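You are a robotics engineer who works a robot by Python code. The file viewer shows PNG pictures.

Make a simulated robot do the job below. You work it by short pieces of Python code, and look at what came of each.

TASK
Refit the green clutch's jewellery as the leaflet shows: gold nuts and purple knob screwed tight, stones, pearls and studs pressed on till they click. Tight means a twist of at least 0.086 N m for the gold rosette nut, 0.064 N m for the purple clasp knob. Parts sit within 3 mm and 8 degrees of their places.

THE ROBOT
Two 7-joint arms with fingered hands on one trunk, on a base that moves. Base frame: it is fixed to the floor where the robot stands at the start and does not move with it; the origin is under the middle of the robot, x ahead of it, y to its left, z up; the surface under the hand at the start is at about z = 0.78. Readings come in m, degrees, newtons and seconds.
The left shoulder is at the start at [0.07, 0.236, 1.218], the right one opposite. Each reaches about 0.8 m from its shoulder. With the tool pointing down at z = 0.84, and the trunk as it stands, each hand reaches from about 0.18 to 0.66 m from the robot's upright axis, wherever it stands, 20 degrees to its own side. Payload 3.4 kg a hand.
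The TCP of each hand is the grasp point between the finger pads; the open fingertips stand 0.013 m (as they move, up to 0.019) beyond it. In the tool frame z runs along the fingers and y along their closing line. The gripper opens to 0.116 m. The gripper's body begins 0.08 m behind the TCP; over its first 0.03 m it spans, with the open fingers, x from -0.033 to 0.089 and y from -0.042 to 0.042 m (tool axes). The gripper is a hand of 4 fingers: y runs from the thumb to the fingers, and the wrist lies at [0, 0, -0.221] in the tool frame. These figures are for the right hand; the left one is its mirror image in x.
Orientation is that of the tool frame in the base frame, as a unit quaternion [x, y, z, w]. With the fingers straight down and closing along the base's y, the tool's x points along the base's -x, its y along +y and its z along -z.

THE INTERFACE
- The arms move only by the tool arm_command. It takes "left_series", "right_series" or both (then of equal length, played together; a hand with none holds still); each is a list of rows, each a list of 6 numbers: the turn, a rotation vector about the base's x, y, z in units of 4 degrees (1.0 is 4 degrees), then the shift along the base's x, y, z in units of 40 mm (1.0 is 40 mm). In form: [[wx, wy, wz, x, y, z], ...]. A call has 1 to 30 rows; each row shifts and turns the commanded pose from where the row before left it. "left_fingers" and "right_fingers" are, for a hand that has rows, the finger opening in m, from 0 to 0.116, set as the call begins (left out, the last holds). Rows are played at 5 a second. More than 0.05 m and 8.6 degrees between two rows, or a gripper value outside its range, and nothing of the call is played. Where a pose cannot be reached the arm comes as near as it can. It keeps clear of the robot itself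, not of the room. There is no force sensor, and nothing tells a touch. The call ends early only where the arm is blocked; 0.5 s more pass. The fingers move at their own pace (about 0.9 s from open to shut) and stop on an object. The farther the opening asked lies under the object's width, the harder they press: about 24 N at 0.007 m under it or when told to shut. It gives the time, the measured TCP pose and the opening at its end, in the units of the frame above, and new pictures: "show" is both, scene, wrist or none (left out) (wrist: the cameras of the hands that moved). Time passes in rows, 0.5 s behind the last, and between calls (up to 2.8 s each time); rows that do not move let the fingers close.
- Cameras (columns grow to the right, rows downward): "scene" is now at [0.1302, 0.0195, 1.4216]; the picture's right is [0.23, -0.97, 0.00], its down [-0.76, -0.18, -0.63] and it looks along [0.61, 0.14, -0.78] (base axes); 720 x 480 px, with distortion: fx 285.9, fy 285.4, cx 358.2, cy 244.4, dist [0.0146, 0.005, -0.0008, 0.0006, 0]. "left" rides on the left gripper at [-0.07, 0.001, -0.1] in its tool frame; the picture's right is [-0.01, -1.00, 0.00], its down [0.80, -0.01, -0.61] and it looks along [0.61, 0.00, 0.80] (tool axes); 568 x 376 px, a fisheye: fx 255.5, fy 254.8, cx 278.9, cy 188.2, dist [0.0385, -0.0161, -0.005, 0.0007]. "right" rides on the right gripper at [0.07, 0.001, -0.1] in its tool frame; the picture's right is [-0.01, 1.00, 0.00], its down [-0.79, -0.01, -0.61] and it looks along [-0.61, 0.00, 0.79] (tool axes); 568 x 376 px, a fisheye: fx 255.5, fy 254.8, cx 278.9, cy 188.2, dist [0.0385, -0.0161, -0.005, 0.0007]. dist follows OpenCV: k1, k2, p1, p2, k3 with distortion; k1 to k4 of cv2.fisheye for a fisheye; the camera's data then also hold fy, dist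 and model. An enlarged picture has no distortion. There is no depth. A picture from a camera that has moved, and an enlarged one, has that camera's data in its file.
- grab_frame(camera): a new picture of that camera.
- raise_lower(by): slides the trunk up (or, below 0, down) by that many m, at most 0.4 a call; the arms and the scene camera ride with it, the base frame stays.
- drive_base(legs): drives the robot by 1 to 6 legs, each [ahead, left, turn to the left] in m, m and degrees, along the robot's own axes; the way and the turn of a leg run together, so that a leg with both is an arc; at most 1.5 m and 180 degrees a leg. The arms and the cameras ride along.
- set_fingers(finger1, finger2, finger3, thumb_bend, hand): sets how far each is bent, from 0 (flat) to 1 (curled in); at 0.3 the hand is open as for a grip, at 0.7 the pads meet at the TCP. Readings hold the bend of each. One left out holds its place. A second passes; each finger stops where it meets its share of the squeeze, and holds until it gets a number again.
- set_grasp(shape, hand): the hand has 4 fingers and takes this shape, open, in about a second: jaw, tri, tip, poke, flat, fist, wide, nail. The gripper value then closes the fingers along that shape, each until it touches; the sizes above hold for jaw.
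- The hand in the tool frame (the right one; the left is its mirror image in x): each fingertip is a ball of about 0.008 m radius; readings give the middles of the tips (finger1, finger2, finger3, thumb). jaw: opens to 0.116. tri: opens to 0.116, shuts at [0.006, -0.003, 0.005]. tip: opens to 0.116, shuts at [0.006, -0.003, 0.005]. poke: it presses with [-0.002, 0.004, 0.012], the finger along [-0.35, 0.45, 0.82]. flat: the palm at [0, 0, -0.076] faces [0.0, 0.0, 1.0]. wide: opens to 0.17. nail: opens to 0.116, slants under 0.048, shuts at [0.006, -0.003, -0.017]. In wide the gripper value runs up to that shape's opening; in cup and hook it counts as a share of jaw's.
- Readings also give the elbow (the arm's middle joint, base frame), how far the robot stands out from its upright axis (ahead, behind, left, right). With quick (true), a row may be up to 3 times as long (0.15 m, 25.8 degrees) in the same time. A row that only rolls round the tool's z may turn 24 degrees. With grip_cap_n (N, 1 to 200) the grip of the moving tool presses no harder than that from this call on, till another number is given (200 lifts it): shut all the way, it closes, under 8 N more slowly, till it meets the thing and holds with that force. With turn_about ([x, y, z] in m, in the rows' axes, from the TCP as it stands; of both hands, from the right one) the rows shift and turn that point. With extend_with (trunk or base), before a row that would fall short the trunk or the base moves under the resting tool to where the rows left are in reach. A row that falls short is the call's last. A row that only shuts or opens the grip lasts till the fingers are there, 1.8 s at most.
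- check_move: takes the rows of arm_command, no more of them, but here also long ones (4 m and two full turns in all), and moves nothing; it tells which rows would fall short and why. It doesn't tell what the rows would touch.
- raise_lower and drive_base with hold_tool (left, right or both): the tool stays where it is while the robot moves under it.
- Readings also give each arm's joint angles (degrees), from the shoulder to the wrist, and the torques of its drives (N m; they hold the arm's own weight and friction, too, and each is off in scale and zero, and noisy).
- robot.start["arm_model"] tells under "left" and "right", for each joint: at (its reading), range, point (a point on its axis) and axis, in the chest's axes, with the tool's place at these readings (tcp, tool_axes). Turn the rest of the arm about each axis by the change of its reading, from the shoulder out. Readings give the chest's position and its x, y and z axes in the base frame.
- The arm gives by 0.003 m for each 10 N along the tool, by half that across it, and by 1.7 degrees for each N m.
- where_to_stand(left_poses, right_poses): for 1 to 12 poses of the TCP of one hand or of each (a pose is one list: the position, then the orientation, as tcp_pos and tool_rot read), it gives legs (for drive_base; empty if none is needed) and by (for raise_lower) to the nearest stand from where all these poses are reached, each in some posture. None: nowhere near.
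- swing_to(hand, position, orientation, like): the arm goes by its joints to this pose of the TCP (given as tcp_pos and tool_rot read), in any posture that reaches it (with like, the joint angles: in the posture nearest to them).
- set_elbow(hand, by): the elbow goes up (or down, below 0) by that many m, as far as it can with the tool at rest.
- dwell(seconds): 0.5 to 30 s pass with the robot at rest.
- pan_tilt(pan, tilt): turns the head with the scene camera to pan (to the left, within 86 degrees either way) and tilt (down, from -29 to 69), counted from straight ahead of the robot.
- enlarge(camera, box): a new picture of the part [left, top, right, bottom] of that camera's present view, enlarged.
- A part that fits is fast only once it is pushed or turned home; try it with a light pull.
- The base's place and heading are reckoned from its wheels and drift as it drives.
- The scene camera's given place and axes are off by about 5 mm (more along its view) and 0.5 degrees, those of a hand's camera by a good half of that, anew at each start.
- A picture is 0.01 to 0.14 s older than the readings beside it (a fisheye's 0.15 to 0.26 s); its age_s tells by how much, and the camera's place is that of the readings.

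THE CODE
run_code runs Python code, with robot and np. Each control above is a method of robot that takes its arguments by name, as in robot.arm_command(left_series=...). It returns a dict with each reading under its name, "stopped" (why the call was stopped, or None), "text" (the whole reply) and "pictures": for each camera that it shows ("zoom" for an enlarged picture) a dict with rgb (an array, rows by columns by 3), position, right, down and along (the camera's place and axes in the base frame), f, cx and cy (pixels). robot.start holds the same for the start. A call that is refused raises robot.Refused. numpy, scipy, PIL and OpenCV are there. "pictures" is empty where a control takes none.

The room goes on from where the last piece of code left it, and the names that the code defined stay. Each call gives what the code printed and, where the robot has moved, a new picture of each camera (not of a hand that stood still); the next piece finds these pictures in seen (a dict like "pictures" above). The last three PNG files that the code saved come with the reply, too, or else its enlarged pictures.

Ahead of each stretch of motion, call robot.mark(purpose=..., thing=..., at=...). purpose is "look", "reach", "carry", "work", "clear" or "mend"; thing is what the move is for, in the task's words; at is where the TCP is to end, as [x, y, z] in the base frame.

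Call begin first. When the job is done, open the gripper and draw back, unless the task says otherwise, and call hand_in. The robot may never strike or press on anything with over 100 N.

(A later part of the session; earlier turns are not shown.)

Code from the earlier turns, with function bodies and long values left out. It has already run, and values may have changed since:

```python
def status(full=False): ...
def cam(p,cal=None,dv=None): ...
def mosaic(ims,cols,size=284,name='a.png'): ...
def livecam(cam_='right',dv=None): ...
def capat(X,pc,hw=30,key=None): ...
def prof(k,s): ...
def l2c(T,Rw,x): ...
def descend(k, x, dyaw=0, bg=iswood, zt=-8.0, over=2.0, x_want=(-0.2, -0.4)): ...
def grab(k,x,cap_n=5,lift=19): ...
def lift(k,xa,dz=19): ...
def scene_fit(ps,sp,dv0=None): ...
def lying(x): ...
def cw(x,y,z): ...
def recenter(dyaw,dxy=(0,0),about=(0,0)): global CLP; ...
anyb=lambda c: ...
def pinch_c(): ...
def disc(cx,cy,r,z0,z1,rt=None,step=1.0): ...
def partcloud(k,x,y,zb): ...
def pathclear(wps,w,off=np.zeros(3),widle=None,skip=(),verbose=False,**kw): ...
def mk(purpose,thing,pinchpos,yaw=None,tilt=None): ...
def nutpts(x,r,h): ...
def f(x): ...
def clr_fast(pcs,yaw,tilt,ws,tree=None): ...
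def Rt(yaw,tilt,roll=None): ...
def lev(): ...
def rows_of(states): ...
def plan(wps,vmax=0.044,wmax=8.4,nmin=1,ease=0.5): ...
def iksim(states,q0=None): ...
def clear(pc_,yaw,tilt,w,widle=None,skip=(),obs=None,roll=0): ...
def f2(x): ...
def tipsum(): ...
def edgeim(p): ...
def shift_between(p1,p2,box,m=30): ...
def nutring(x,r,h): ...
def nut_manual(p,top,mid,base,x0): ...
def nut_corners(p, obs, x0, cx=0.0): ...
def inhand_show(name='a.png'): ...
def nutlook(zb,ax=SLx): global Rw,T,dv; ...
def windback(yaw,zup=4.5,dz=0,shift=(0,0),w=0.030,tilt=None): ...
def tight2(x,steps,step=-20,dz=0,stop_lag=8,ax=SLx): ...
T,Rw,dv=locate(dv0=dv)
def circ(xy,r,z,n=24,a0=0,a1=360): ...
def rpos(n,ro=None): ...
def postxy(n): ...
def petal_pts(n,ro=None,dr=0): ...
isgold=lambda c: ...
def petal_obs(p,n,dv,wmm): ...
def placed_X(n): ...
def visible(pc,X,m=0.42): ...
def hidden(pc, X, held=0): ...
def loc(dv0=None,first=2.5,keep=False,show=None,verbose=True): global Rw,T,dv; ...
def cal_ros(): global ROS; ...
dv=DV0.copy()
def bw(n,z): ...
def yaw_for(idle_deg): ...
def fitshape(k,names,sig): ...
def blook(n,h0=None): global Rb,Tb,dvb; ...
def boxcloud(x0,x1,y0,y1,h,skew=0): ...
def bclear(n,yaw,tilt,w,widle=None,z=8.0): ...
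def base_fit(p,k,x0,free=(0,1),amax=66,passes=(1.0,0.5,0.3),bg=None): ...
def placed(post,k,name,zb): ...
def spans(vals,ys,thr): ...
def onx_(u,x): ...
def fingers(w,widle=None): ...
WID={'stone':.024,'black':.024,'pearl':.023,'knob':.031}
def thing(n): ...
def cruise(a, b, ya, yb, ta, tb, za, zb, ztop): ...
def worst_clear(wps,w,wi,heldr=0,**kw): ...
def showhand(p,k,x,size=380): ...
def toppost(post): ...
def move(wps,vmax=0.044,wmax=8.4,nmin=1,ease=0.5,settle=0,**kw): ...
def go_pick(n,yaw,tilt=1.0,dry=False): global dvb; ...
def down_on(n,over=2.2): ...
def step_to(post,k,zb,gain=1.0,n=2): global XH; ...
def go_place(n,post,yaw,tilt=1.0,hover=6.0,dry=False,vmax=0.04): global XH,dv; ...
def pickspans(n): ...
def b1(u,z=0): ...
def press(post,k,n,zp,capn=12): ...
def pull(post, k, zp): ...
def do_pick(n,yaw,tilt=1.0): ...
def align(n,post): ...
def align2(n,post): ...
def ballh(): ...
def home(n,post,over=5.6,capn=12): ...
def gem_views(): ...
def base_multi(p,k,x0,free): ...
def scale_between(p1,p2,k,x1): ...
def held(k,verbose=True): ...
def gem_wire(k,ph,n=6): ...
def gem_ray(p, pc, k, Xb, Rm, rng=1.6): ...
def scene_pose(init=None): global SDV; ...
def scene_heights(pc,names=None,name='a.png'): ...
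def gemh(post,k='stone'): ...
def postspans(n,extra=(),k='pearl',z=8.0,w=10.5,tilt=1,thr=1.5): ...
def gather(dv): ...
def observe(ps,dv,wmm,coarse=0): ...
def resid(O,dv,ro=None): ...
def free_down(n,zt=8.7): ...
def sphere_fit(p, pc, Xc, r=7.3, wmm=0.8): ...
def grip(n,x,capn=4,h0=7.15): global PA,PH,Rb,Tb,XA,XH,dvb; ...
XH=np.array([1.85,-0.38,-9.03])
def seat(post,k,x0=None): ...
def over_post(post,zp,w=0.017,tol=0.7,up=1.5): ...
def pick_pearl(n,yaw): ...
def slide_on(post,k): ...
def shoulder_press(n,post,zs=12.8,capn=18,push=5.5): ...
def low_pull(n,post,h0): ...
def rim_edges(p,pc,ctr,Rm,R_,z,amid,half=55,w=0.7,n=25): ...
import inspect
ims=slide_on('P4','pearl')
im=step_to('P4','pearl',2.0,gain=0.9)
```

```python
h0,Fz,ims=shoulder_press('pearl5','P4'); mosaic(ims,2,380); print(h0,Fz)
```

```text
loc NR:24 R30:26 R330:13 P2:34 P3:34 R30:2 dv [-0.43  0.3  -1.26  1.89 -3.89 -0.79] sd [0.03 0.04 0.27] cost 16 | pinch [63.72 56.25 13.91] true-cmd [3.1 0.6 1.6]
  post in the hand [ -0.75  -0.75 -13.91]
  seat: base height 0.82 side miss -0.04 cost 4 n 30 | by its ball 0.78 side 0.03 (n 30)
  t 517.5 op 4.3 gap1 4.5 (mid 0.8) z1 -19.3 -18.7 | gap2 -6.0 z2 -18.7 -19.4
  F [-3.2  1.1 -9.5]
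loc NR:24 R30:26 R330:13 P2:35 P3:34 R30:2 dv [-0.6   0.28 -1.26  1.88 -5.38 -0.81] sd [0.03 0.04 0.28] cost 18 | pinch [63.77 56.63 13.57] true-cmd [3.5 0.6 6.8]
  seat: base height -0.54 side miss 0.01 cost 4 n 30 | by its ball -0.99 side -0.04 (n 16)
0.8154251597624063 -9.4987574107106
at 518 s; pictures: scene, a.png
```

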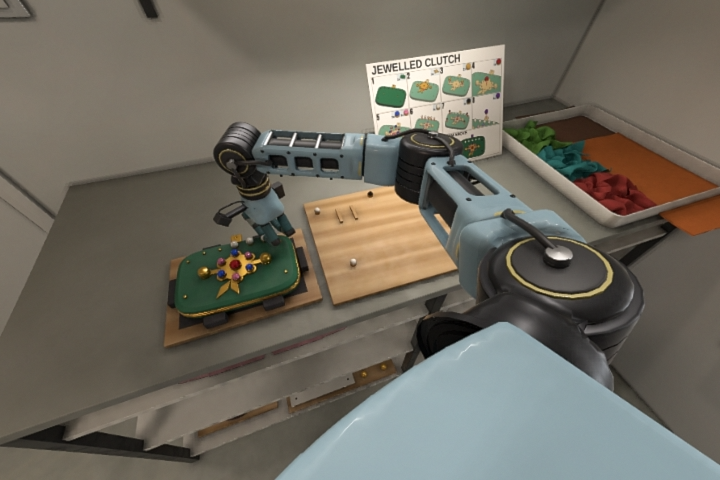

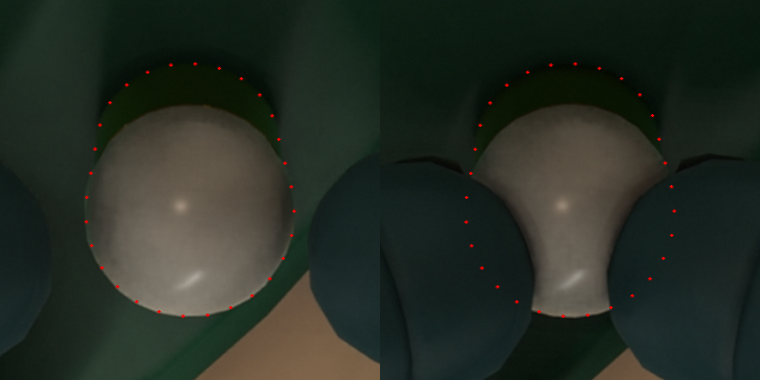

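```python
h1,h2,ims=low_pull('pearl5','P4',h0); mosaic(ims,2,380); print(pinch_c())
```

```text
loc NR:24 R30:26 R330:13 P2:34 P3:34 R30:2 dv [-0.48  0.19 -1.27  0.97 -3.61 -1.96] sd [0.04 0.05 0.26] cost 16 | pinch [64.13 56.62  9.08] true-cmd [3.2 0.4 2.5]
  seat: base height -0.58 side miss 0.02 cost 9 n 30 | by its ball -0.42 side 0.10 (n 30)
  t 520.2 op 7.0 gap1 10.8 (mid 1.0) z1 -18.4 -18.2 | gap2 -3.6 z2 -18.6 -17.8
  tips at 10.4
loc NR:24 R30:26 R330:13 P2:33 P3:35 R30:2 dv [-0.46  0.24 -1.03  2.02 -2.98 -1.66] sd [0.03 0.04 0.29] cost 17 | pinch [64.71 57.28 14.81] true-cmd [ 3.9 -0.1  2.2]
  t 521.3 op 4.2 gap1 6.5 (mid 0.2) z1 -18.1 -17.2 | gap2 -3.6 z2 -18.6 -17.8
  seat: base height -0.69 side miss 0.10 cost 10 n 30 | by its ball -0.96 side 0.14 (n 16)
  loose 0.82 pressed -0.58 pulled -0.69
[64.708  57.2803 14.8147]
at 521 s; pictures: scene, a.png
```

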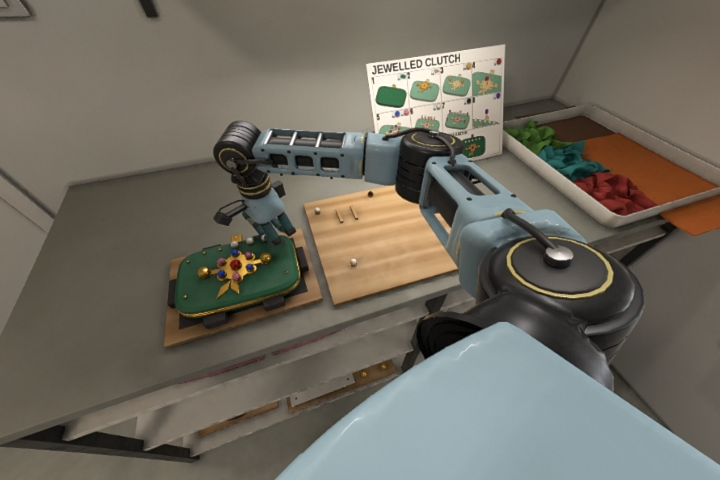

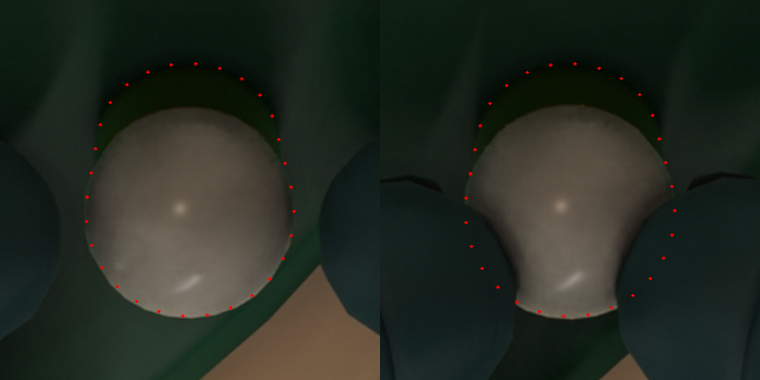

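```python
placed('P4','pearl','pearl5',-0.3)
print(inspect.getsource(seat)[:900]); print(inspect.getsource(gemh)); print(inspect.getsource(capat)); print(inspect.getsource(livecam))
pc=cam(livecam('right'),None,dv)
ims=[]
for n in ['R30','P3','P2']:
    p=capat(cw(*postxy(n),8),pc,hw=30); ims.append(p['rgb'])
mosaic(ims,3,500)
```

```text
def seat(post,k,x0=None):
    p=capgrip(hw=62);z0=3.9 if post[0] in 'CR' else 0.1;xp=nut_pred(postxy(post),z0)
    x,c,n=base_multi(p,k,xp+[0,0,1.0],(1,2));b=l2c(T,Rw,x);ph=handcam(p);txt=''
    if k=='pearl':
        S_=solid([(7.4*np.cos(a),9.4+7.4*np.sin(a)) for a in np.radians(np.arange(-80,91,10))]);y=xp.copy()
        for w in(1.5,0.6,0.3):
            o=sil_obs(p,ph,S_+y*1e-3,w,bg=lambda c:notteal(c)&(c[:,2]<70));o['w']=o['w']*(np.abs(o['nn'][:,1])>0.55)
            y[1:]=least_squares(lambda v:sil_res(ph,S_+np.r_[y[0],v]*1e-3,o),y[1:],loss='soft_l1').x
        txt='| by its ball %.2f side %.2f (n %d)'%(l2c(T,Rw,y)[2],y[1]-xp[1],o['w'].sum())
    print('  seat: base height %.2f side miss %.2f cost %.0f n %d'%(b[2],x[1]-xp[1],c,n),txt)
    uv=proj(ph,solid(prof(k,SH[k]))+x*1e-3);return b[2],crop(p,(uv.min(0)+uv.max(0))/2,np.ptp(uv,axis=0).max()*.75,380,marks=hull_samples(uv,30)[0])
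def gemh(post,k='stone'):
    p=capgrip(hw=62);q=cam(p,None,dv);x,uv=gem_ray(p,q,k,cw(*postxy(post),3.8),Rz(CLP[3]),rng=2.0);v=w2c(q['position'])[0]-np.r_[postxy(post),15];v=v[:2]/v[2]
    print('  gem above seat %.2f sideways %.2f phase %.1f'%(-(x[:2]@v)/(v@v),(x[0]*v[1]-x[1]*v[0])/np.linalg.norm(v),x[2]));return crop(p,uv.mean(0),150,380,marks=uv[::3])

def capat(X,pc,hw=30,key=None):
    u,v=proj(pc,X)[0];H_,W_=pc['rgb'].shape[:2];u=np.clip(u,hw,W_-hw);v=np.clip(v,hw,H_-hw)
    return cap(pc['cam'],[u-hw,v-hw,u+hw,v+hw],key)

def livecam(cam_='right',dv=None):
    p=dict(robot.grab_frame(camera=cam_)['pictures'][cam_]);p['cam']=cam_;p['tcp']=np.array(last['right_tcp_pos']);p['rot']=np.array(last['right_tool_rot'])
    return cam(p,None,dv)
at 521 s; pictures: a.png
```

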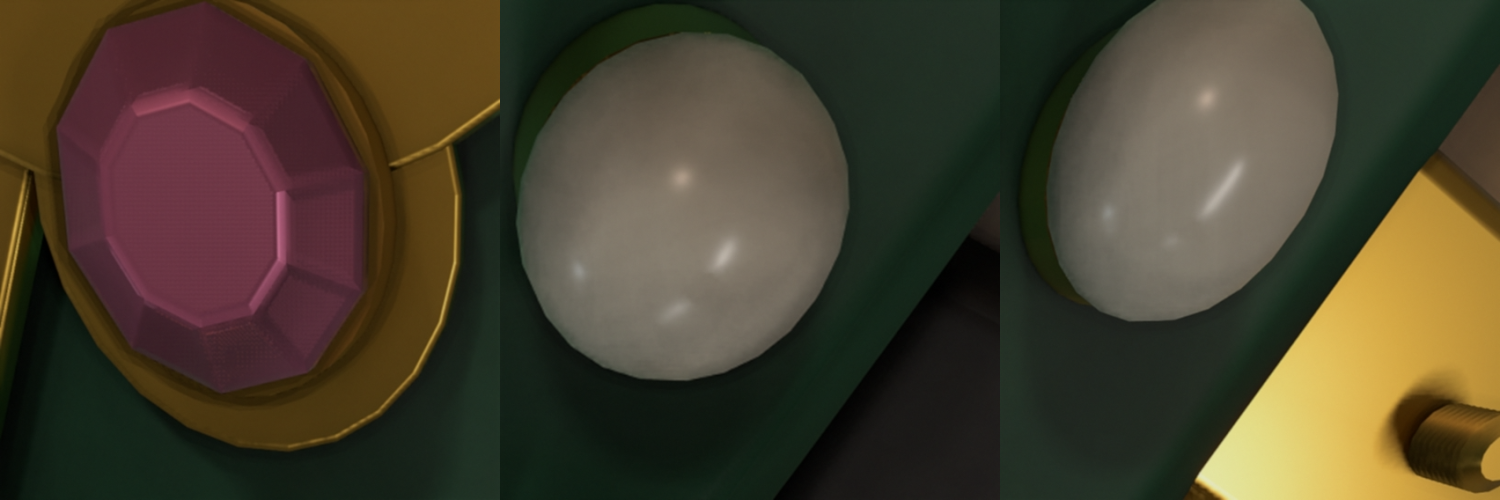

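```python
print('P1',postspans('P1'),'P1 wide',postspans('P1',w=21,z=7.5))
print('P0',postspans('P0',extra=['P1']),postspans('P0',extra=['P1'],w=21,z=7.5))
for y in range(20,60,5): print(y,clear([*postxy('P1'),8.0],y,1,10.5,-3,skip=['P1']),clear([*postxy('P1'),8.0],y,1,21,10,skip=['P1']),clear([*postxy('P1'),13.0],y,1,21,10,skip=['P1']))
pickspans('pearl4');pickspans('pearl1')
print(WID)
go_pick('pearl4',100,dry=True)
```

```text
P1 ([(30, 55)], 6.9) P1 wide ([(35, 50)], 6.2)
P0 ([(30, 80), (330, 330)], 11.9) ([(35, 75), (330, 330)], 10.6)
20 [(-2.2, 'P2'), (17.1, 'K')] [(-3.6, 'P2'), (15.5, 'K')] [(-1.1, 'P2'), (19.6, 'K')]
25 [(-0.3, 'P2'), (18.7, 'P0')] [(-1.5, 'P2'), (17.0, 'P0')] [(0.5, 'P2'), (19.2, 'P0')]
30 [(1.7, 'P2'), (16.3, 'P0')] [(0.7, 'P2'), (14.5, 'P0')] [(2.3, 'P2'), (16.8, 'P0')]
35 [(3.5, 'P2'), (14.0, 'P0')] [(2.8, 'P2'), (12.1, 'P0')] [(4.1, 'P2'), (14.5, 'P0')]
40 [(5.4, 'P2'), (11.7, 'P0')] [(4.9, 'P2'), (9.7, 'P0')] [(5.9, 'P2'), (12.2, 'P0')]
45 [(6.9, 'SL'), (9.4, 'P0')] [(6.5, 'SL'), (7.4, 'P0')] [(7.7, 'P2'), (9.9, 'P0')]
50 [(3.7, 'SL'), (7.3, 'P0')] [(3.0, 'SL'), (5.2, 'P0')] [(7.3, 'SL'), (7.8, 'P0')]
55 [(1.7, 'SL'), (5.2, 'P0')] [(0.9, 'SL'), (3.1, 'P0')] [(5.7, 'SL'), (5.7, 'P0')]
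pearl4 [(-40, 285)]
pearl1 [(-40, 200), (265, 270)]
{'stone': 0.024, 'black': 0.024, 'pearl': 0.023, 'knob': 0.031}
(30, [1.0, 6.0, 10.0, 12.0, 15.0, 18.0, 22.0, 28.0, 31.0, 33.0, 35.0, 37.0, 36.0, 35.0, 33.0, 33.0, 34.0, 36.0, 37.0, 36.0, 36.0, 34.0, 33.0, 34.0, 36.0, 33.0, 31.0, 28.0, 24.0, 19.0, 5.0], 'ik 0.00', 'j7', array([-136.,   65.]))
at 521 s; pictures: none, as the robot has not moved
```

```python
go_pick('pearl4',170,dry=True)
ims=pick_pearl('pearl4',170); status()
```

```text
(20, [1.0, 9.0, 12.0, 16.0, 21.0, 28.0, 33.0, 36.0, 36.0, 35.0, 35.0, 38.0, 41.0, 39.0, 37.0, 37.0, 35.0, 30.0, 26.0, 18.0, 4.0], 'ik 0.00', 'j7', array([-136.,   -4.]))
(20, [1.0, 9.0, 12.0, 16.0, 21.0, 28.0, 33.0, 36.0, 36.0, 35.0, 35.0, 38.0, 41.0, 39.0, 37.0, 37.0, 35.0, 30.0, 26.0, 18.0, 4.0], 'ik 0.00', 'j7', array([-136.,   -4.]))
board ['pearl4'] dv [ 0.03 -0.07  0.27 -0.21  0.87 -0.86] height 24.7 +-0.3 pinch-cmd [2.3 3.5 4.2]
fit pearl [ -0.06  -0.1  -24.59  -0.    -0.15   0.02] n 48 cost 5.8
  F [ 0.8  0.4 -3.1]
  t 526.8 op 22.4 gap1 21.4 (mid -0.2) z1 -16.4 -17.9 | gap2 22.2 z2 -17.3 -16.7
board ['pearl4'] dv [ 0.   -0.17  0.26  0.83  0.2   1.07] height 10.3 +-0.3 pinch-cmd [1.8 4.4 6.1]
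fit pearl [  0.06  -1.08 -10.77   0.    -0.13   0.21] n 45 cost 7.9
board ['pearl4'] dv [ 0.03 -0.01  0.27  0.71  0.72 -1.66] height 7.8 +-0.3 pinch-cmd [1.9 4.7 5.2]
fit pearl [ 0.17 -0.96 -7.7  -0.   -0.09  0.07] n 44 cost 7.3
  t 529.2 op 8.0 gap1 11.5 (mid 0.1) z1 -17.3 -17.8 | gap2 -1.8 z2 -17.1 -17.9
no landmarks
  on board [-0.28 -0.83 -7.72] cost 5 30
t 529.2 stop None tcp [0.5531 0.225  0.7817] yaw 170.0 err mm [2.  2.5 6.8] deg [-0.18  0.28 -0.1 ] open 0.008
  q [53.3, 80.4, -72.6, 124.8, -104.6, 78.2, -4.6] tau [5.42, 3.34, 4.73, 1.18, 0.15, -0.04, -0.03]
at 529 s; pictures: scene, right, a.png
```

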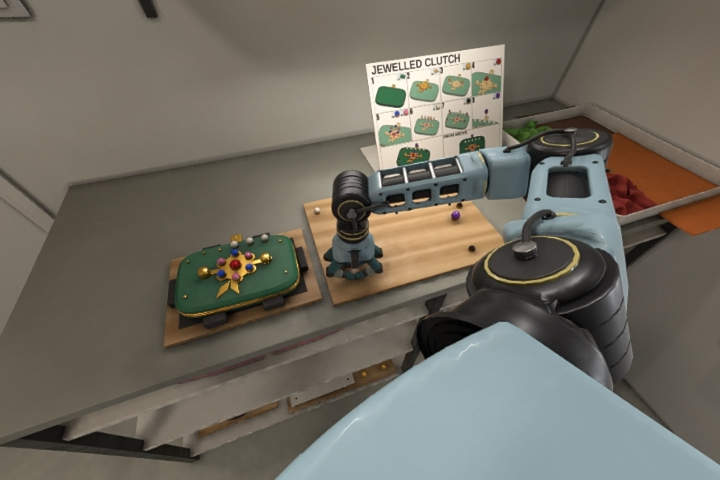

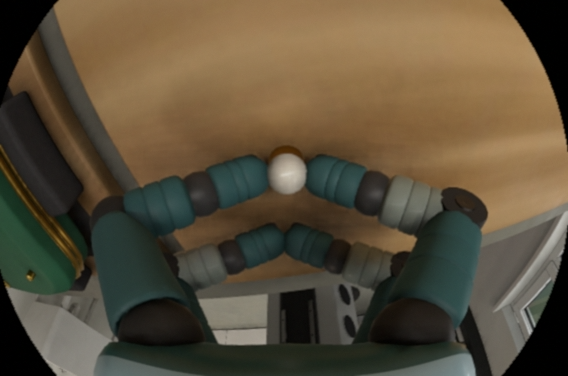

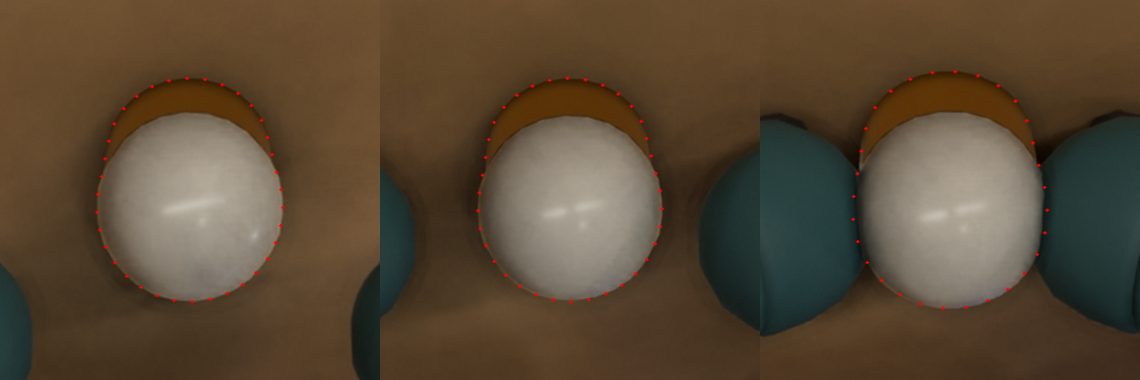

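```python
OFC=np.array([-.002,-.0015,-.0025])
go_place('pearl4','P1',43,vmax=0.024,hover=7,dry=True)
im=go_place('pearl4','P1',43,vmax=0.024,hover=7)
mosaic([im],1,480); status()
```

```text
(24, [35.0, 37.0, 41.0, 45.0, 47.0, 45.0, 41.0, 37.0, 36.0, 35.0, 25.0, 25.0, 19.0, 15.0, 19.0, 19.0, 19.0, 21.0, 18.0, 17.0, 18.0, 18.0, 17.0, 13.0, 2.0], 'ik 0.00', 'j7', array([ -4., 112.]))
(24, [35.0, 37.0, 41.0, 45.0, 47.0, 45.0, 41.0, 37.0, 36.0, 35.0, 25.0, 25.0, 19.0, 15.0, 19.0, 19.0, 19.0, 21.0, 18.0, 17.0, 18.0, 18.0, 17.0, 13.0, 2.0], 'ik 0.00', 'j7', array([ -4., 112.]))
  t 534.5 op 7.1 gap1 11.9 (mid 0.4) z1 -17.6 -17.8 | gap2 -1.8 z2 -17.1 -17.9
loc P1:24 NL:24 R90:26 R150:17 R210:14 P2:26 P3:25 P4:27 R90:2 R150:2 dv [-0.13 -0.26 -0.99  3.95 -5.01 -0.76] sd [0.02 0.03 0.14] cost 30 | pinch [-29.42  60.84  22.96] true-cmd [ 5.4 -0.3  5. ]
  in hand [-0.28 -0.7  -9.2 ] cost 5 n 30 gem shift [-2, -8, 0.81]
  base [-30.1   60.68  13.76] miss [1.99 3.51]
t 534.5 stop None tcp [0.6724 0.5063 0.8379] yaw 43.0 err mm [1.4 2.4 6.1] deg [-0.01 -0.36  0.07] open 0.0071
  q [75.7, 15.1, -70.8, 53.7, -111.0, 92.6, 112.9] tau [16.03, -0.03, 4.19, 2.27, 0.0, -0.04, 0.03]
at 535 s; pictures: scene, right, a.png
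```

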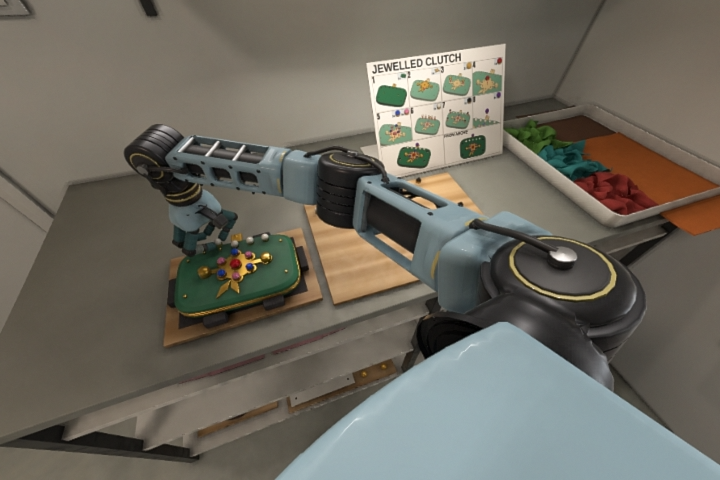

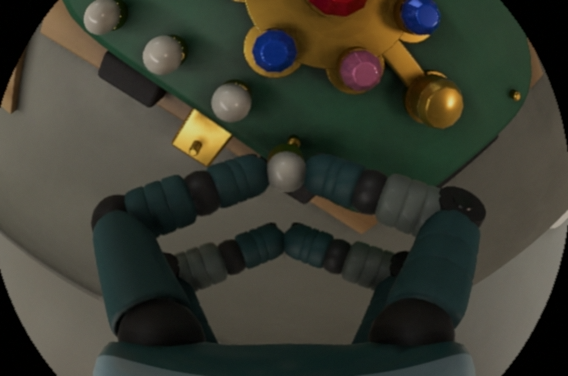

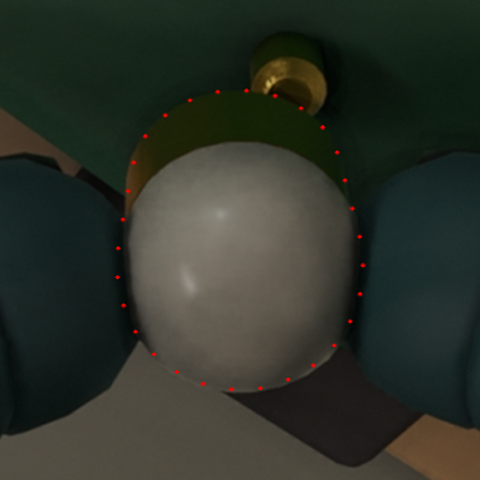

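```python
i0=step_to('P1','pearl',toppost('P1')+2.6,gain=0.85)
ims=slide_on('P1','pearl'); mosaic([i0]+ims,4,380); print(l2c(T,Rw,XH), postxy('P1'), toppost('P1'))
```

```text
loc NL:24 R90:26 R150:17 R210:14 P2:24 P3:25 P4:17 R90:2 R150:2 R210:2 dv [-0.03 -0.35 -1.08  4.97 -5.19  0.31] sd [0.02 0.03 0.16] cost 33 | pinch [-30.23  59.4   16.43] true-cmd [ 6.9 -1.2  4.5]
  in hand [-0.28 -0.72 -9.24] cost 7 n 30 gem shift [-3, -8, 0.83]
  asked [-1.7  -2.98 -5.96] went [-0.81 -1.45 -6.53] base 7.19 miss [1.16 2.08] F [ 0.   0.4 -0.1]
loc NL:24 R90:26 R150:16 R210:14 P2:21 P3:25 P4:14 R90:2 R150:2 R210:2 dv [-0.09 -0.29 -1.04  4.41 -5.16 -2.71] sd [0.02 0.04 0.16] cost 36 | pinch [-31.97  57.61  13.21] true-cmd [ 6.9 -0.4  2.3]
  in hand [-0.28 -0.71 -9.23] cost 8 n 30 gem shift [-3, -8, 0.82]
  asked [-0.99 -1.77 -1.09] went [-1.74 -1.79 -3.22] base 3.97 miss [-0.57  0.29] F [-0.4 -0.4  0.3]
loc NL:24 R90:26 R150:14 R210:14 P2:23 P3:24 P4:13 R90:2 R150:2 R210:2 dv [-0.05 -0.37 -1.05  4.06 -3.68 -1.2 ] sd [0.02 0.04 0.17] cost 37 | pinch [-31.84  56.49  12.49] true-cmd [ 6.  -0.1  2.7]
  in hand [-0.28 -0.71 -9.24] cost 8 n 30 gem shift [-3, -8, 0.82]
  asked [ 0.48 -0.25 -1.07] went [ 0.13 -1.11 -0.72] base 3.24 miss [-0.45 -0.83] F [ 0.2 -0.   0.2]
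[-32.5424  56.3436   3.2448] [-32.0946  57.1745] 5.2
at 537 s; pictures: scene, right, a.png
```

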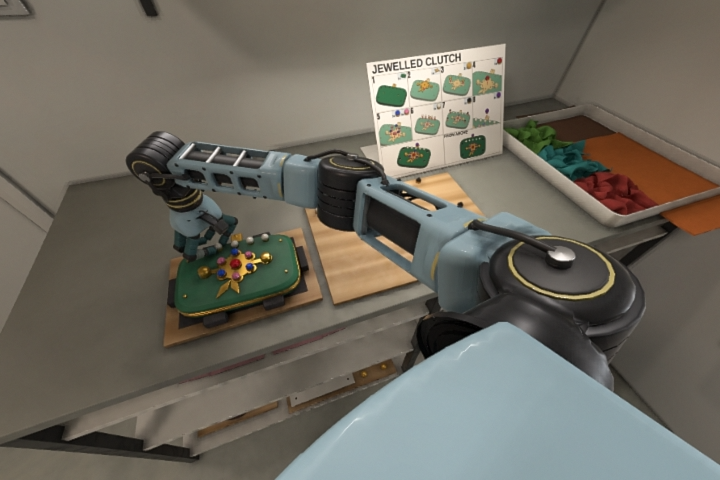

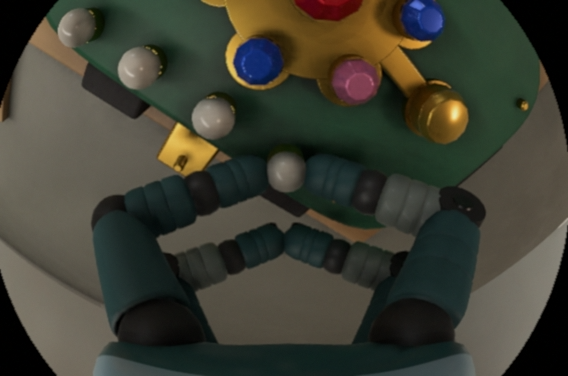

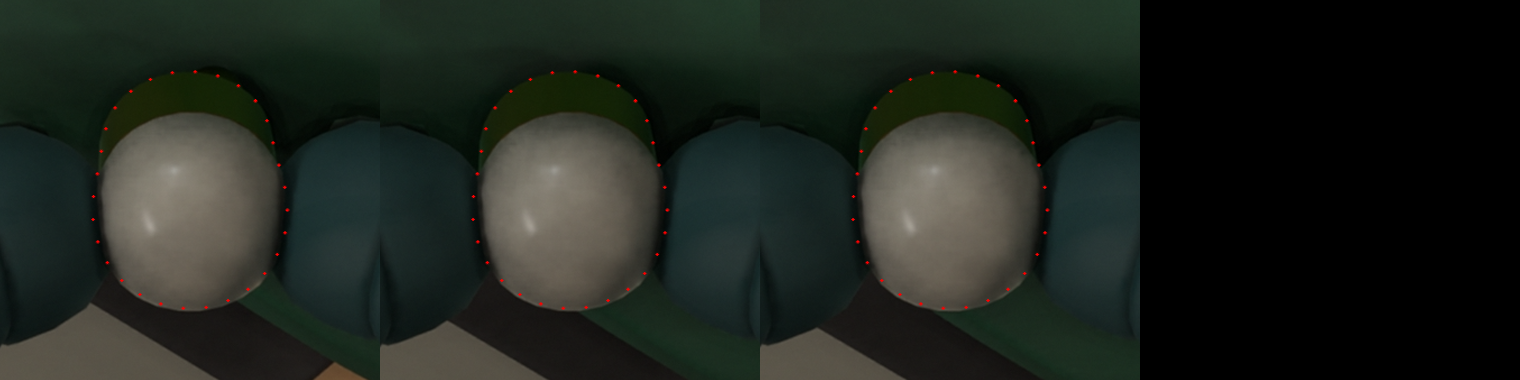

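```python
im=step_to('P1','pearl',1.6,gain=0.9); b=l2c(T,Rw,XH)
assert b[2]<2.9 and np.linalg.norm(b[:2]-postxy('P1'))<1.2
h0,Fz,ims=shoulder_press('pearl4','P1'); mosaic([im]+ims,3,380); print(h0,Fz)
```

```text
loc NL:24 R90:26 R150:14 R210:14 P2:23 P3:24 P4:14 R90:2 R150:2 R210:2 dv [-0.02 -0.38 -1.04  5.23 -4.74 -1.07] sd [0.02 0.04 0.17] cost 37 | pinch [-32.    57.09  10.51] true-cmd [5.8 0.5 2.4]
  in hand [-0.28 -0.63 -9.15] cost 6 n 30 gem shift [-4, -8, 0.81]
  asked [ 0.4   0.75 -1.64] went [-0.16  0.6  -1.98] base 1.35 miss [-0.55 -0.17] F [-0.6  0.5 -1.2]
loc NL:24 R90:26 R150:16 R210:14 P2:19 P3:24 P4:13 R90:2 R150:2 R210:2 dv [-0.26 -0.19 -1.11  3.65 -4.3  -2.69] sd [0.02 0.04 0.18] cost 39 | pinch [-32.12  57.33  13.8 ] true-cmd [6.  0.5 2.4]
  post in the hand [  0.19  -0.21 -13.8 ]
  seat: base height 1.06 side miss -0.19 cost 4 n 30 | by its ball 0.98 side -0.08 (n 30)
  t 541.0 op 5.7 gap1 5.3 (mid -0.3) z1 -19.0 -19.5 | gap2 -5.1 z2 -19.3 -19.0
  F [-3.4 -1.9 -7.3]
loc NL:24 R90:26 R150:16 R210:14 P2:26 P3:25 P4:13 R90:2 R150:2 R210:2 dv [-0.1  -0.37 -1.15  3.62 -4.46 -1.22] sd [0.02 0.04 0.16] cost 36 | pinch [-32.71  57.2   11.59] true-cmd [5.9 1.1 5.6]
  seat: base height -0.29 side miss 0.09 cost 7 n 30 | by its ball -0.56 side 0.16 (n 23)
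1.0594941360491106 -7.317656689042972
at 541 s; pictures: scene, a.png
```

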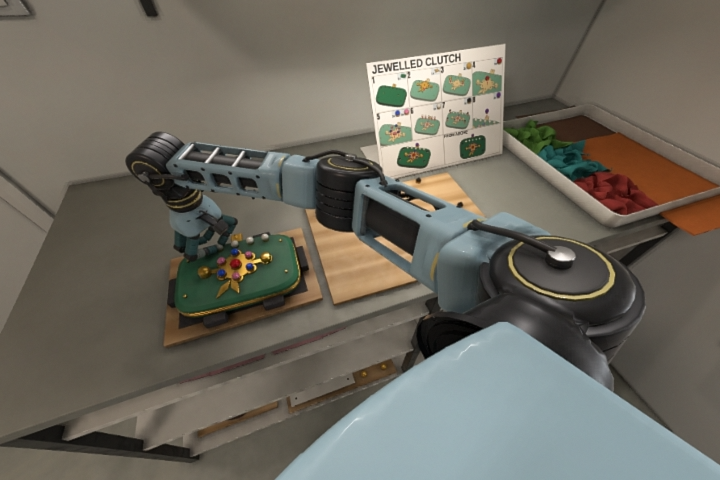

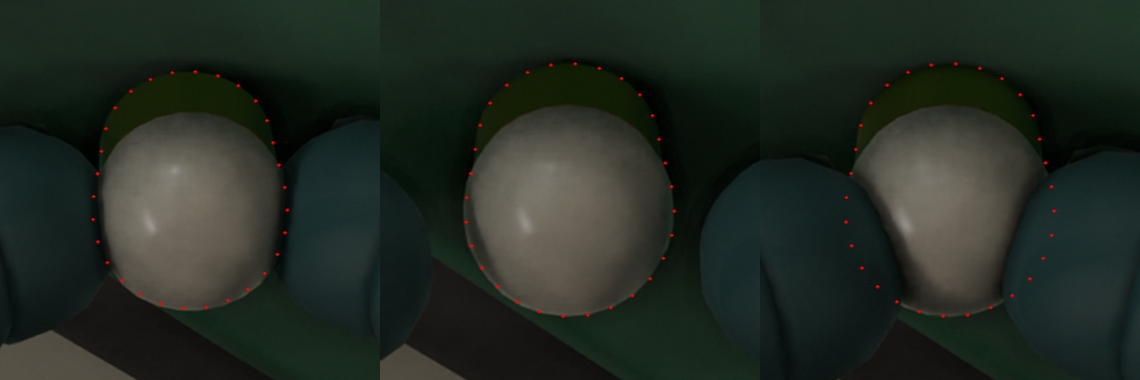

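```python
h1,h2,ims=low_pull('pearl4','P1',h0); mosaic(ims,2,380); print(pinch_c())
```

```text
loc P0:17 NL:24 R90:26 R150:13 R210:14 P2:15 P3:20 P4:12 R90:2 R150:2 R210:2 dv [-0.1  -0.34 -1.1   5.19 -3.77 -2.09] sd [0.02 0.03 0.09] cost 32 | pinch [-31.53  56.46   8.84] true-cmd [5.1 0.2 2.2]
  seat: base height -0.22 side miss 0.06 cost 7 n 30 | by its ball -0.28 side 0.14 (n 30)
  t 543.9 op 7.9 gap1 11.3 (mid -0.5) z1 -18.0 -17.7 | gap2 -2.0 z2 -18.6 -18.8
  tips at 9.7
loc NL:24 R90:26 R150:16 R210:14 P2:20 P3:25 P4:16 R90:2 R150:2 R210:2 dv [ 0.01 -0.51 -0.66  3.28 -2.62 -2.26] sd [0.02 0.04 0.16] cost 33 | pinch [-31.78  56.4   15.3 ] true-cmd [5.1 0.5 2.7]
  t 545.2 op 5.3 gap1 6.0 (mid -0.7) z1 -19.4 -17.7 | gap2 -4.1 z2 -18.3 -17.3
  seat: base height -0.13 side miss 0.09 cost 6 n 30 | by its ball -0.26 side 0.11 (n 24)
  loose 1.06 pressed -0.22 pulled -0.13
[-31.7806  56.4034  15.2975]
at 545 s; pictures: scene, right, a.png
```

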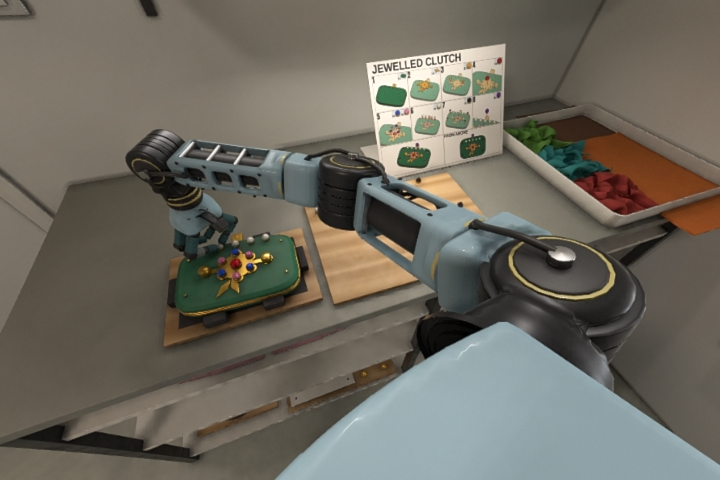

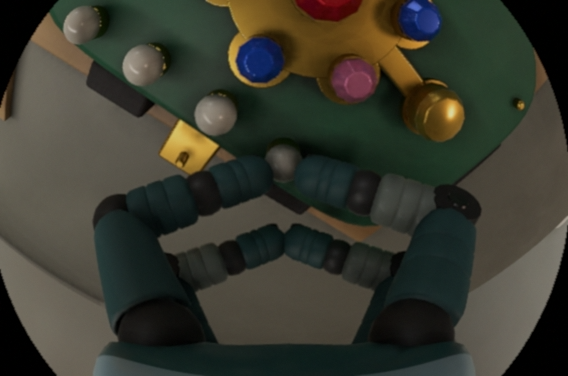

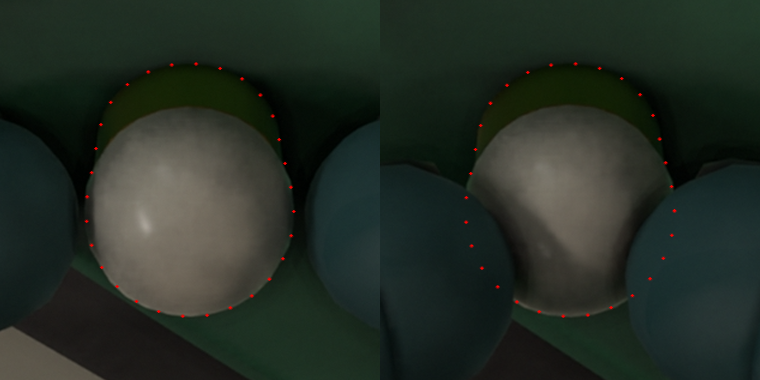

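```python
placed('P1','pearl','pearl4',-0.3)
go_pick('pearl1',52,dry=True)
ims=pick_pearl('pearl1',52); status()
```

```text
(9, [2.0, 12.0, 23.0, 24.0, 25.0, 27.0, 33.0, 31.0, 21.0, 7.0], 'ik 0.00', 'j7', array([113.,  82.]))
(9, [2.0, 12.0, 23.0, 24.0, 25.0, 27.0, 33.0, 31.0, 21.0, 7.0], 'ik 0.00', 'j7', array([113.,  82.]))
board ['pearl1'] dv [-0.01 -0.02  0.25 -0.39  0.14 -1.73] height 21.3 +-0.3 pinch-cmd [2.2 4.  0.8]
fit pearl [  0.74   0.15 -21.13   0.    -0.01  -0.01] n 40 cost 4.9
  F [-0.5 -0.3  1. ]
  t 548.9 op 22.7 gap1 21.3 (mid 0.3) z1 -19.1 -17.0 | gap2 22.9 z2 -18.5 -17.7
board ['pearl1'] dv [-0.05  0.01  0.25 -0.18 -0.1  -1.  ] height 10.4 +-0.3 pinch-cmd [1.4 4.2 2.7]
fit pearl [ -0.52   0.5  -10.37   0.    -0.06   0.05] n 34 cost 3.4
board ['pearl1'] dv [-0.07  0.01  0.21 -3.32  1.09 -0.7 ] height 9.2 +-0.3 pinch-cmd [1.3 4.3 3.2]
fit pearl [-0.2   0.15 -9.15 -0.   -0.07  0.07] n 36 cost 3.8
  t 551.4 op 7.7 gap1 12.0 (mid 0.3) z1 -18.5 -18.3 | gap2 -2.7 z2 -18.3 -18.4
no landmarks
  on board [-0.   -0.73 -9.05] cost 5 30
t 551.4 stop None tcp [0.7699 0.2874 0.7815] yaw 52.0 err mm [2.2 4.2 3.2] deg [ 0.43 -0.32  0.36] open 0.0077
  q [66.5, 45.2, -68.2, 61.2, -106.4, 84.6, 81.7] tau [13.94, 2.84, 5.28, 1.65, 0.02, 0.03, -0.04]
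at 551 s; pictures: scene, right, a.png
```

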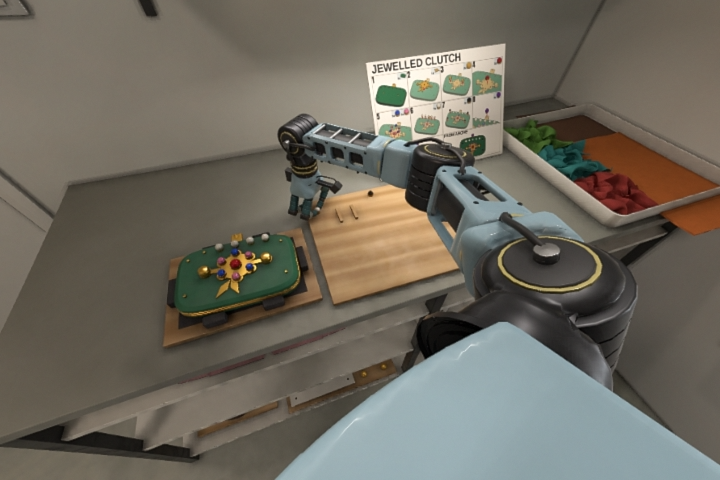

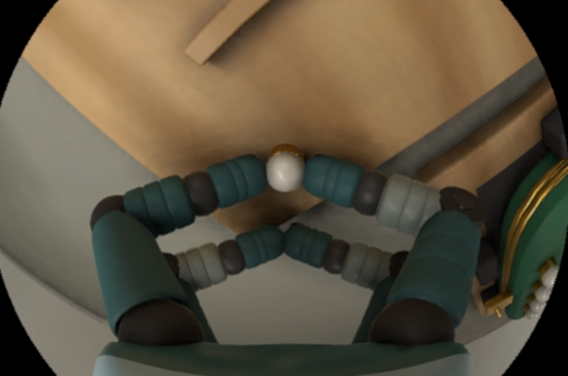

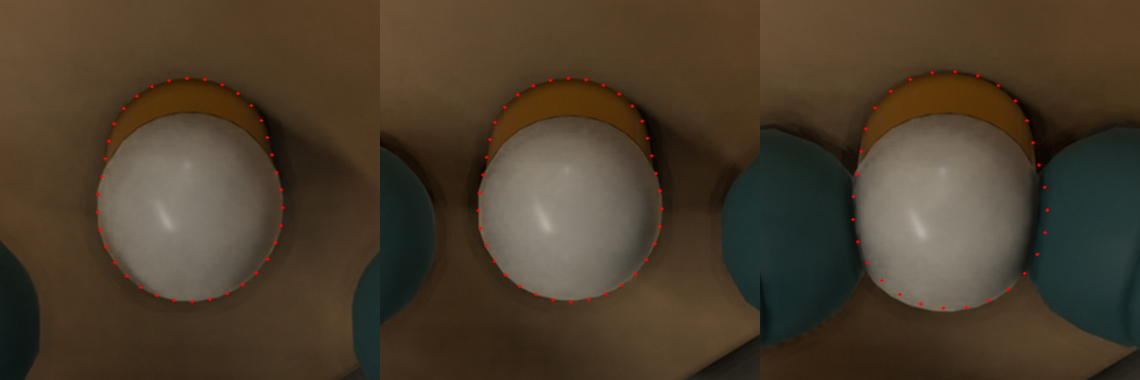

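```python
pcs=scene_pose(); out=scene_heights(pcs,['P1','P2','P3','P4'])
```

```text
scene P0:24 FL:24 FR:24 NL:24 NR:24 R30:17 R90:13 R150:13 R210:20 R270:12 R330:23 [-0.13 -0.37 -0.44 -0.94 -1.2   6.02] cost 24
P1 above seat -0.05 sideways 0.04
P2 above seat -0.01 sideways 0.01
P3 above seat -0.04 sideways -0.00
P4 above seat -0.13 sideways 0.02
at 551 s; pictures: a.png
```

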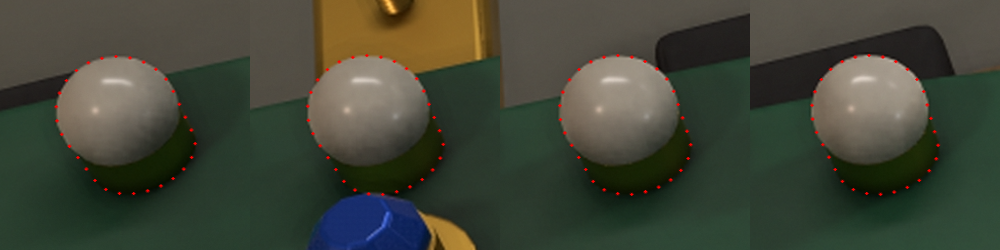

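```python
OFC=np.array([-.0055,0,-.0035])
go_place('pearl1','P0',54,vmax=0.024,hover=7,dry=True)
im=go_place('pearl1','P0',54,vmax=0.024,hover=7)
mosaic([im],1,480); status()
```

```text
(16, [27.0, 31.0, 37.0, 35.0, 33.0, 35.0, 31.0, 27.0, 30.0, 27.0, 25.0, 21.0, 20.0, 16.0, 20.0, 16.0, 2.0], 'ik 0.00', 'j7', array([82., 99.]))
(16, [27.0, 31.0, 37.0, 35.0, 33.0, 35.0, 31.0, 27.0, 30.0, 27.0, 25.0, 21.0, 20.0, 16.0, 20.0, 16.0, 2.0], 'ik 0.00', 'j7', array([82., 99.]))
  t 555.6 op 7.2 gap1 12.0 (mid 0.3) z1 -18.5 -18.3 | gap2 -2.7 z2 -18.3 -18.4
loc NL:24 R90:16 R150:26 P2:32 P1:25 dv [-0.02 -0.23 -0.65  3.73 -3.09 -2.84] sd [0.03 0.03 0.34] cost 13 | pinch [-64.73  57.14  21.17] true-cmd [4.9 1.  2.9]
  in hand [-0.   -0.79 -8.83] cost 6 n 30 gem shift [1, -1, 0.85]
  base [-65.23  56.55  12.34] miss [-1.05 -0.62]
t 555.6 stop None tcp [0.666  0.5431 0.8371] yaw 54.0 err mm [1.6 2.8 4.9] deg [ 0.32 -0.12  0.26] open 0.0072
  q [78.3, 6.0, -72.2, 41.3, -110.3, 90.4, 99.5] tau [16.76, -0.08, 4.02, 1.96, 0.06, 0.04, -0.21]
at 556 s; pictures: scene, right, a.png
```

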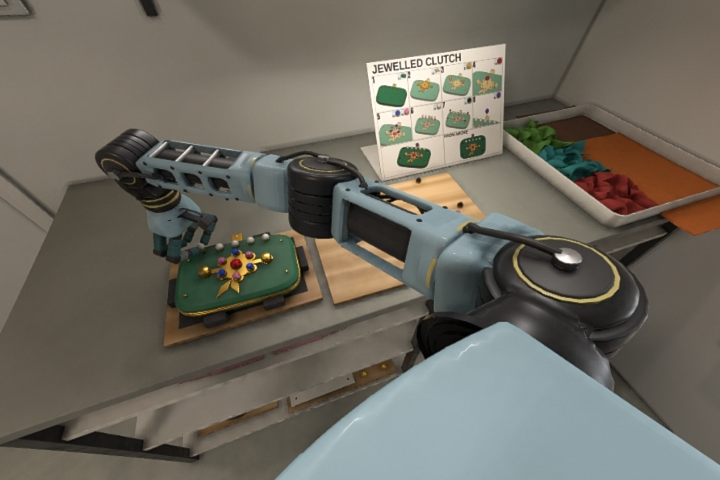

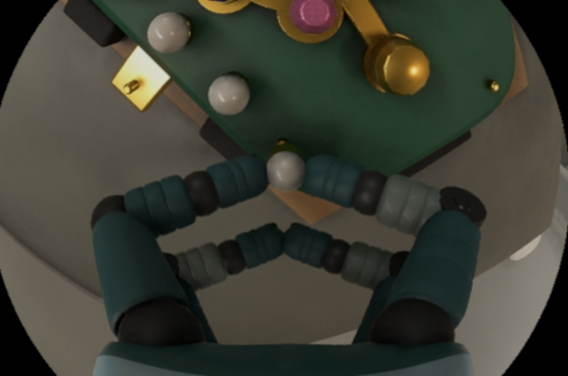

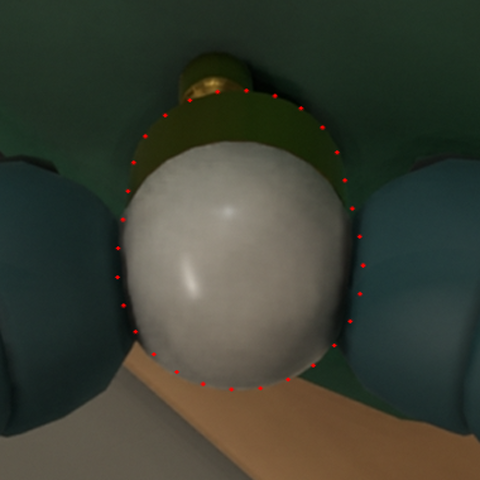

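```python
ims=slide_on('P0','pearl'); b=l2c(T,Rw,XH)
if b[2]>2.4: ims.append(step_to('P0','pearl',1.6,gain=0.9))
mosaic(ims,4,380); print(l2c(T,Rw,XH), postxy('P0'))
```

```text
loc NL:24 R90:16 R150:26 P2:27 P1:32 dv [-0.17 -0.2  -0.53  3.43 -3.05 -2.6 ] sd [0.03 0.05 0.34] cost 12 | pinch [-63.16  57.61  16.29] true-cmd [4.8 0.3 4.3]
  in hand [-0.   -0.74 -8.79] cost 8 n 30 gem shift [1, -1, 0.86]
  asked [ 0.89  0.53 -6.24] went [ 1.56  0.48 -4.87] base 7.51 miss [ 0.55 -0.1 ] F [-0.1  0.2 -0.2]
loc NL:24 R150:26 P2:29 P1:31 dv [-0.11 -0.12 -0.55  3.67 -4.7  -1.29] sd [0.04 0.06 0.33] cost 7 | pinch [-63.4   57.71  10.94] true-cmd [4.8 0.1 3.5]
  in hand [-0.   -0.82 -8.75] cost 6 n 30 gem shift [1, 0, 0.86]
  asked [-0.47  0.09 -4.61] went [-0.24  0.1  -5.35] base 2.2 miss [ 0.27 -0.08] F [ 0.1  0.2 -0.5]
[-63.9226  57.0942   2.1983] [-64.1892  57.1745]
at 557 s; pictures: scene, right, a.png
```

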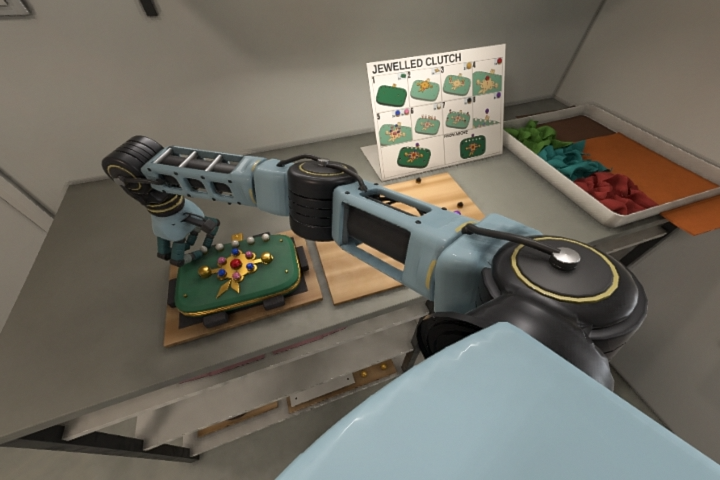

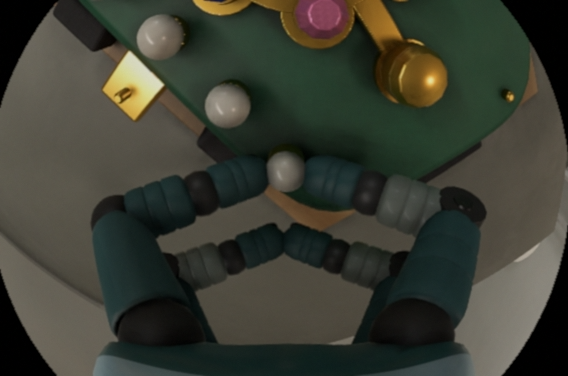

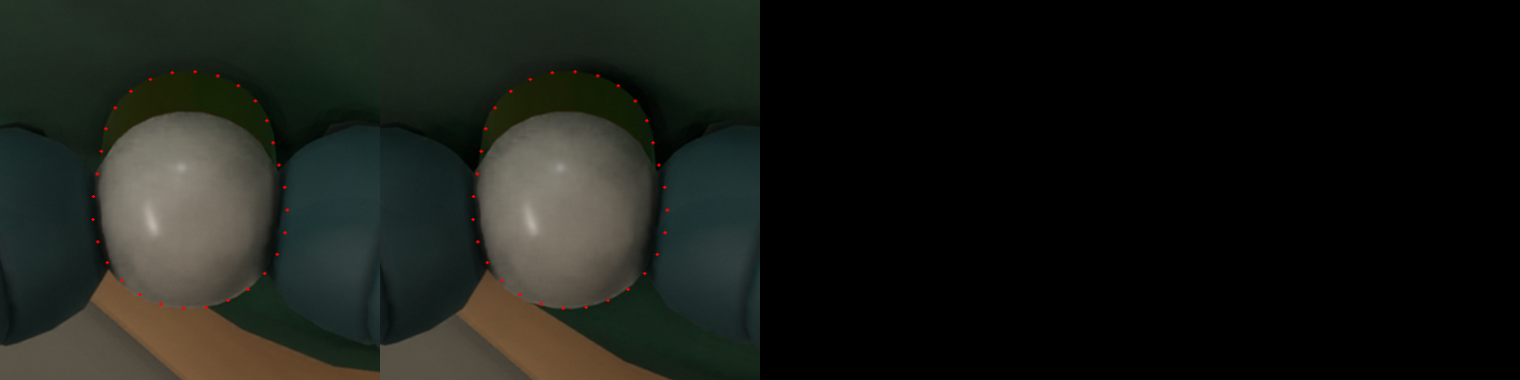

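```python
h0,Fz,ims=shoulder_press('pearl1','P0'); mosaic(ims,2,380); print(h0,Fz)
```

```text
loc NL:24 R90:15 R150:26 P2:29 P1:33 R150:2 dv [-0.01 -0.35 -0.58  4.53 -3.11 -2.3 ] sd [0.03 0.05 0.31] cost 16 | pinch [-64.44  58.06  11.44] true-cmd [5.7 0.3 1.2]
  post in the hand [  0.85  -0.57 -11.43]
loc NL:24 R150:26 P2:24 P1:31 dv [-0.09 -0.22 -0.65  4.03 -3.94 -3.39] sd [0.03 0.06 0.35] cost 7 | pinch [-64.84  57.26  12.59] true-cmd [5.5 1.3 1.2]
  post in the hand [  0.64   0.3  -12.59]
loc NL:24 R90:16 R150:26 P2:26 P1:30 R150:2 dv [-0.06 -0.25 -0.55  3.59 -2.05 -0.68] sd [0.03 0.04 0.27] cost 14 | pinch [-63.87  56.79  13.92] true-cmd [5.  1.2 2.4]
  post in the hand [ -0.4    0.07 -13.93]
  seat: base height 0.14 side miss 0.12 cost 5 n 30 | by its ball 0.31 side 0.21 (n 30)
  t 562.1 op 5.1 gap1 4.0 (mid 0.4) z1 -19.6 -19.2 | gap2 -5.6 z2 -18.8 -18.3
  F [-1.4 -2.3 -8.6]
loc NL:24 R90:17 R150:26 P2:30 P1:32 dv [-0.28 -0.12 -0.56  3.43 -3.42 -1.02] sd [0.03 0.05 0.32] cost 13 | pinch [-62.99  56.83  12.9 ] true-cmd [5.1 0.3 6.9]
  seat: base height -1.08 side miss 0.51 cost 6 n 30 | by its ball -2.03 side -0.07 (n 20)
0.138363433664912 -8.557825294561603
at 562 s; pictures: scene, a.png
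```

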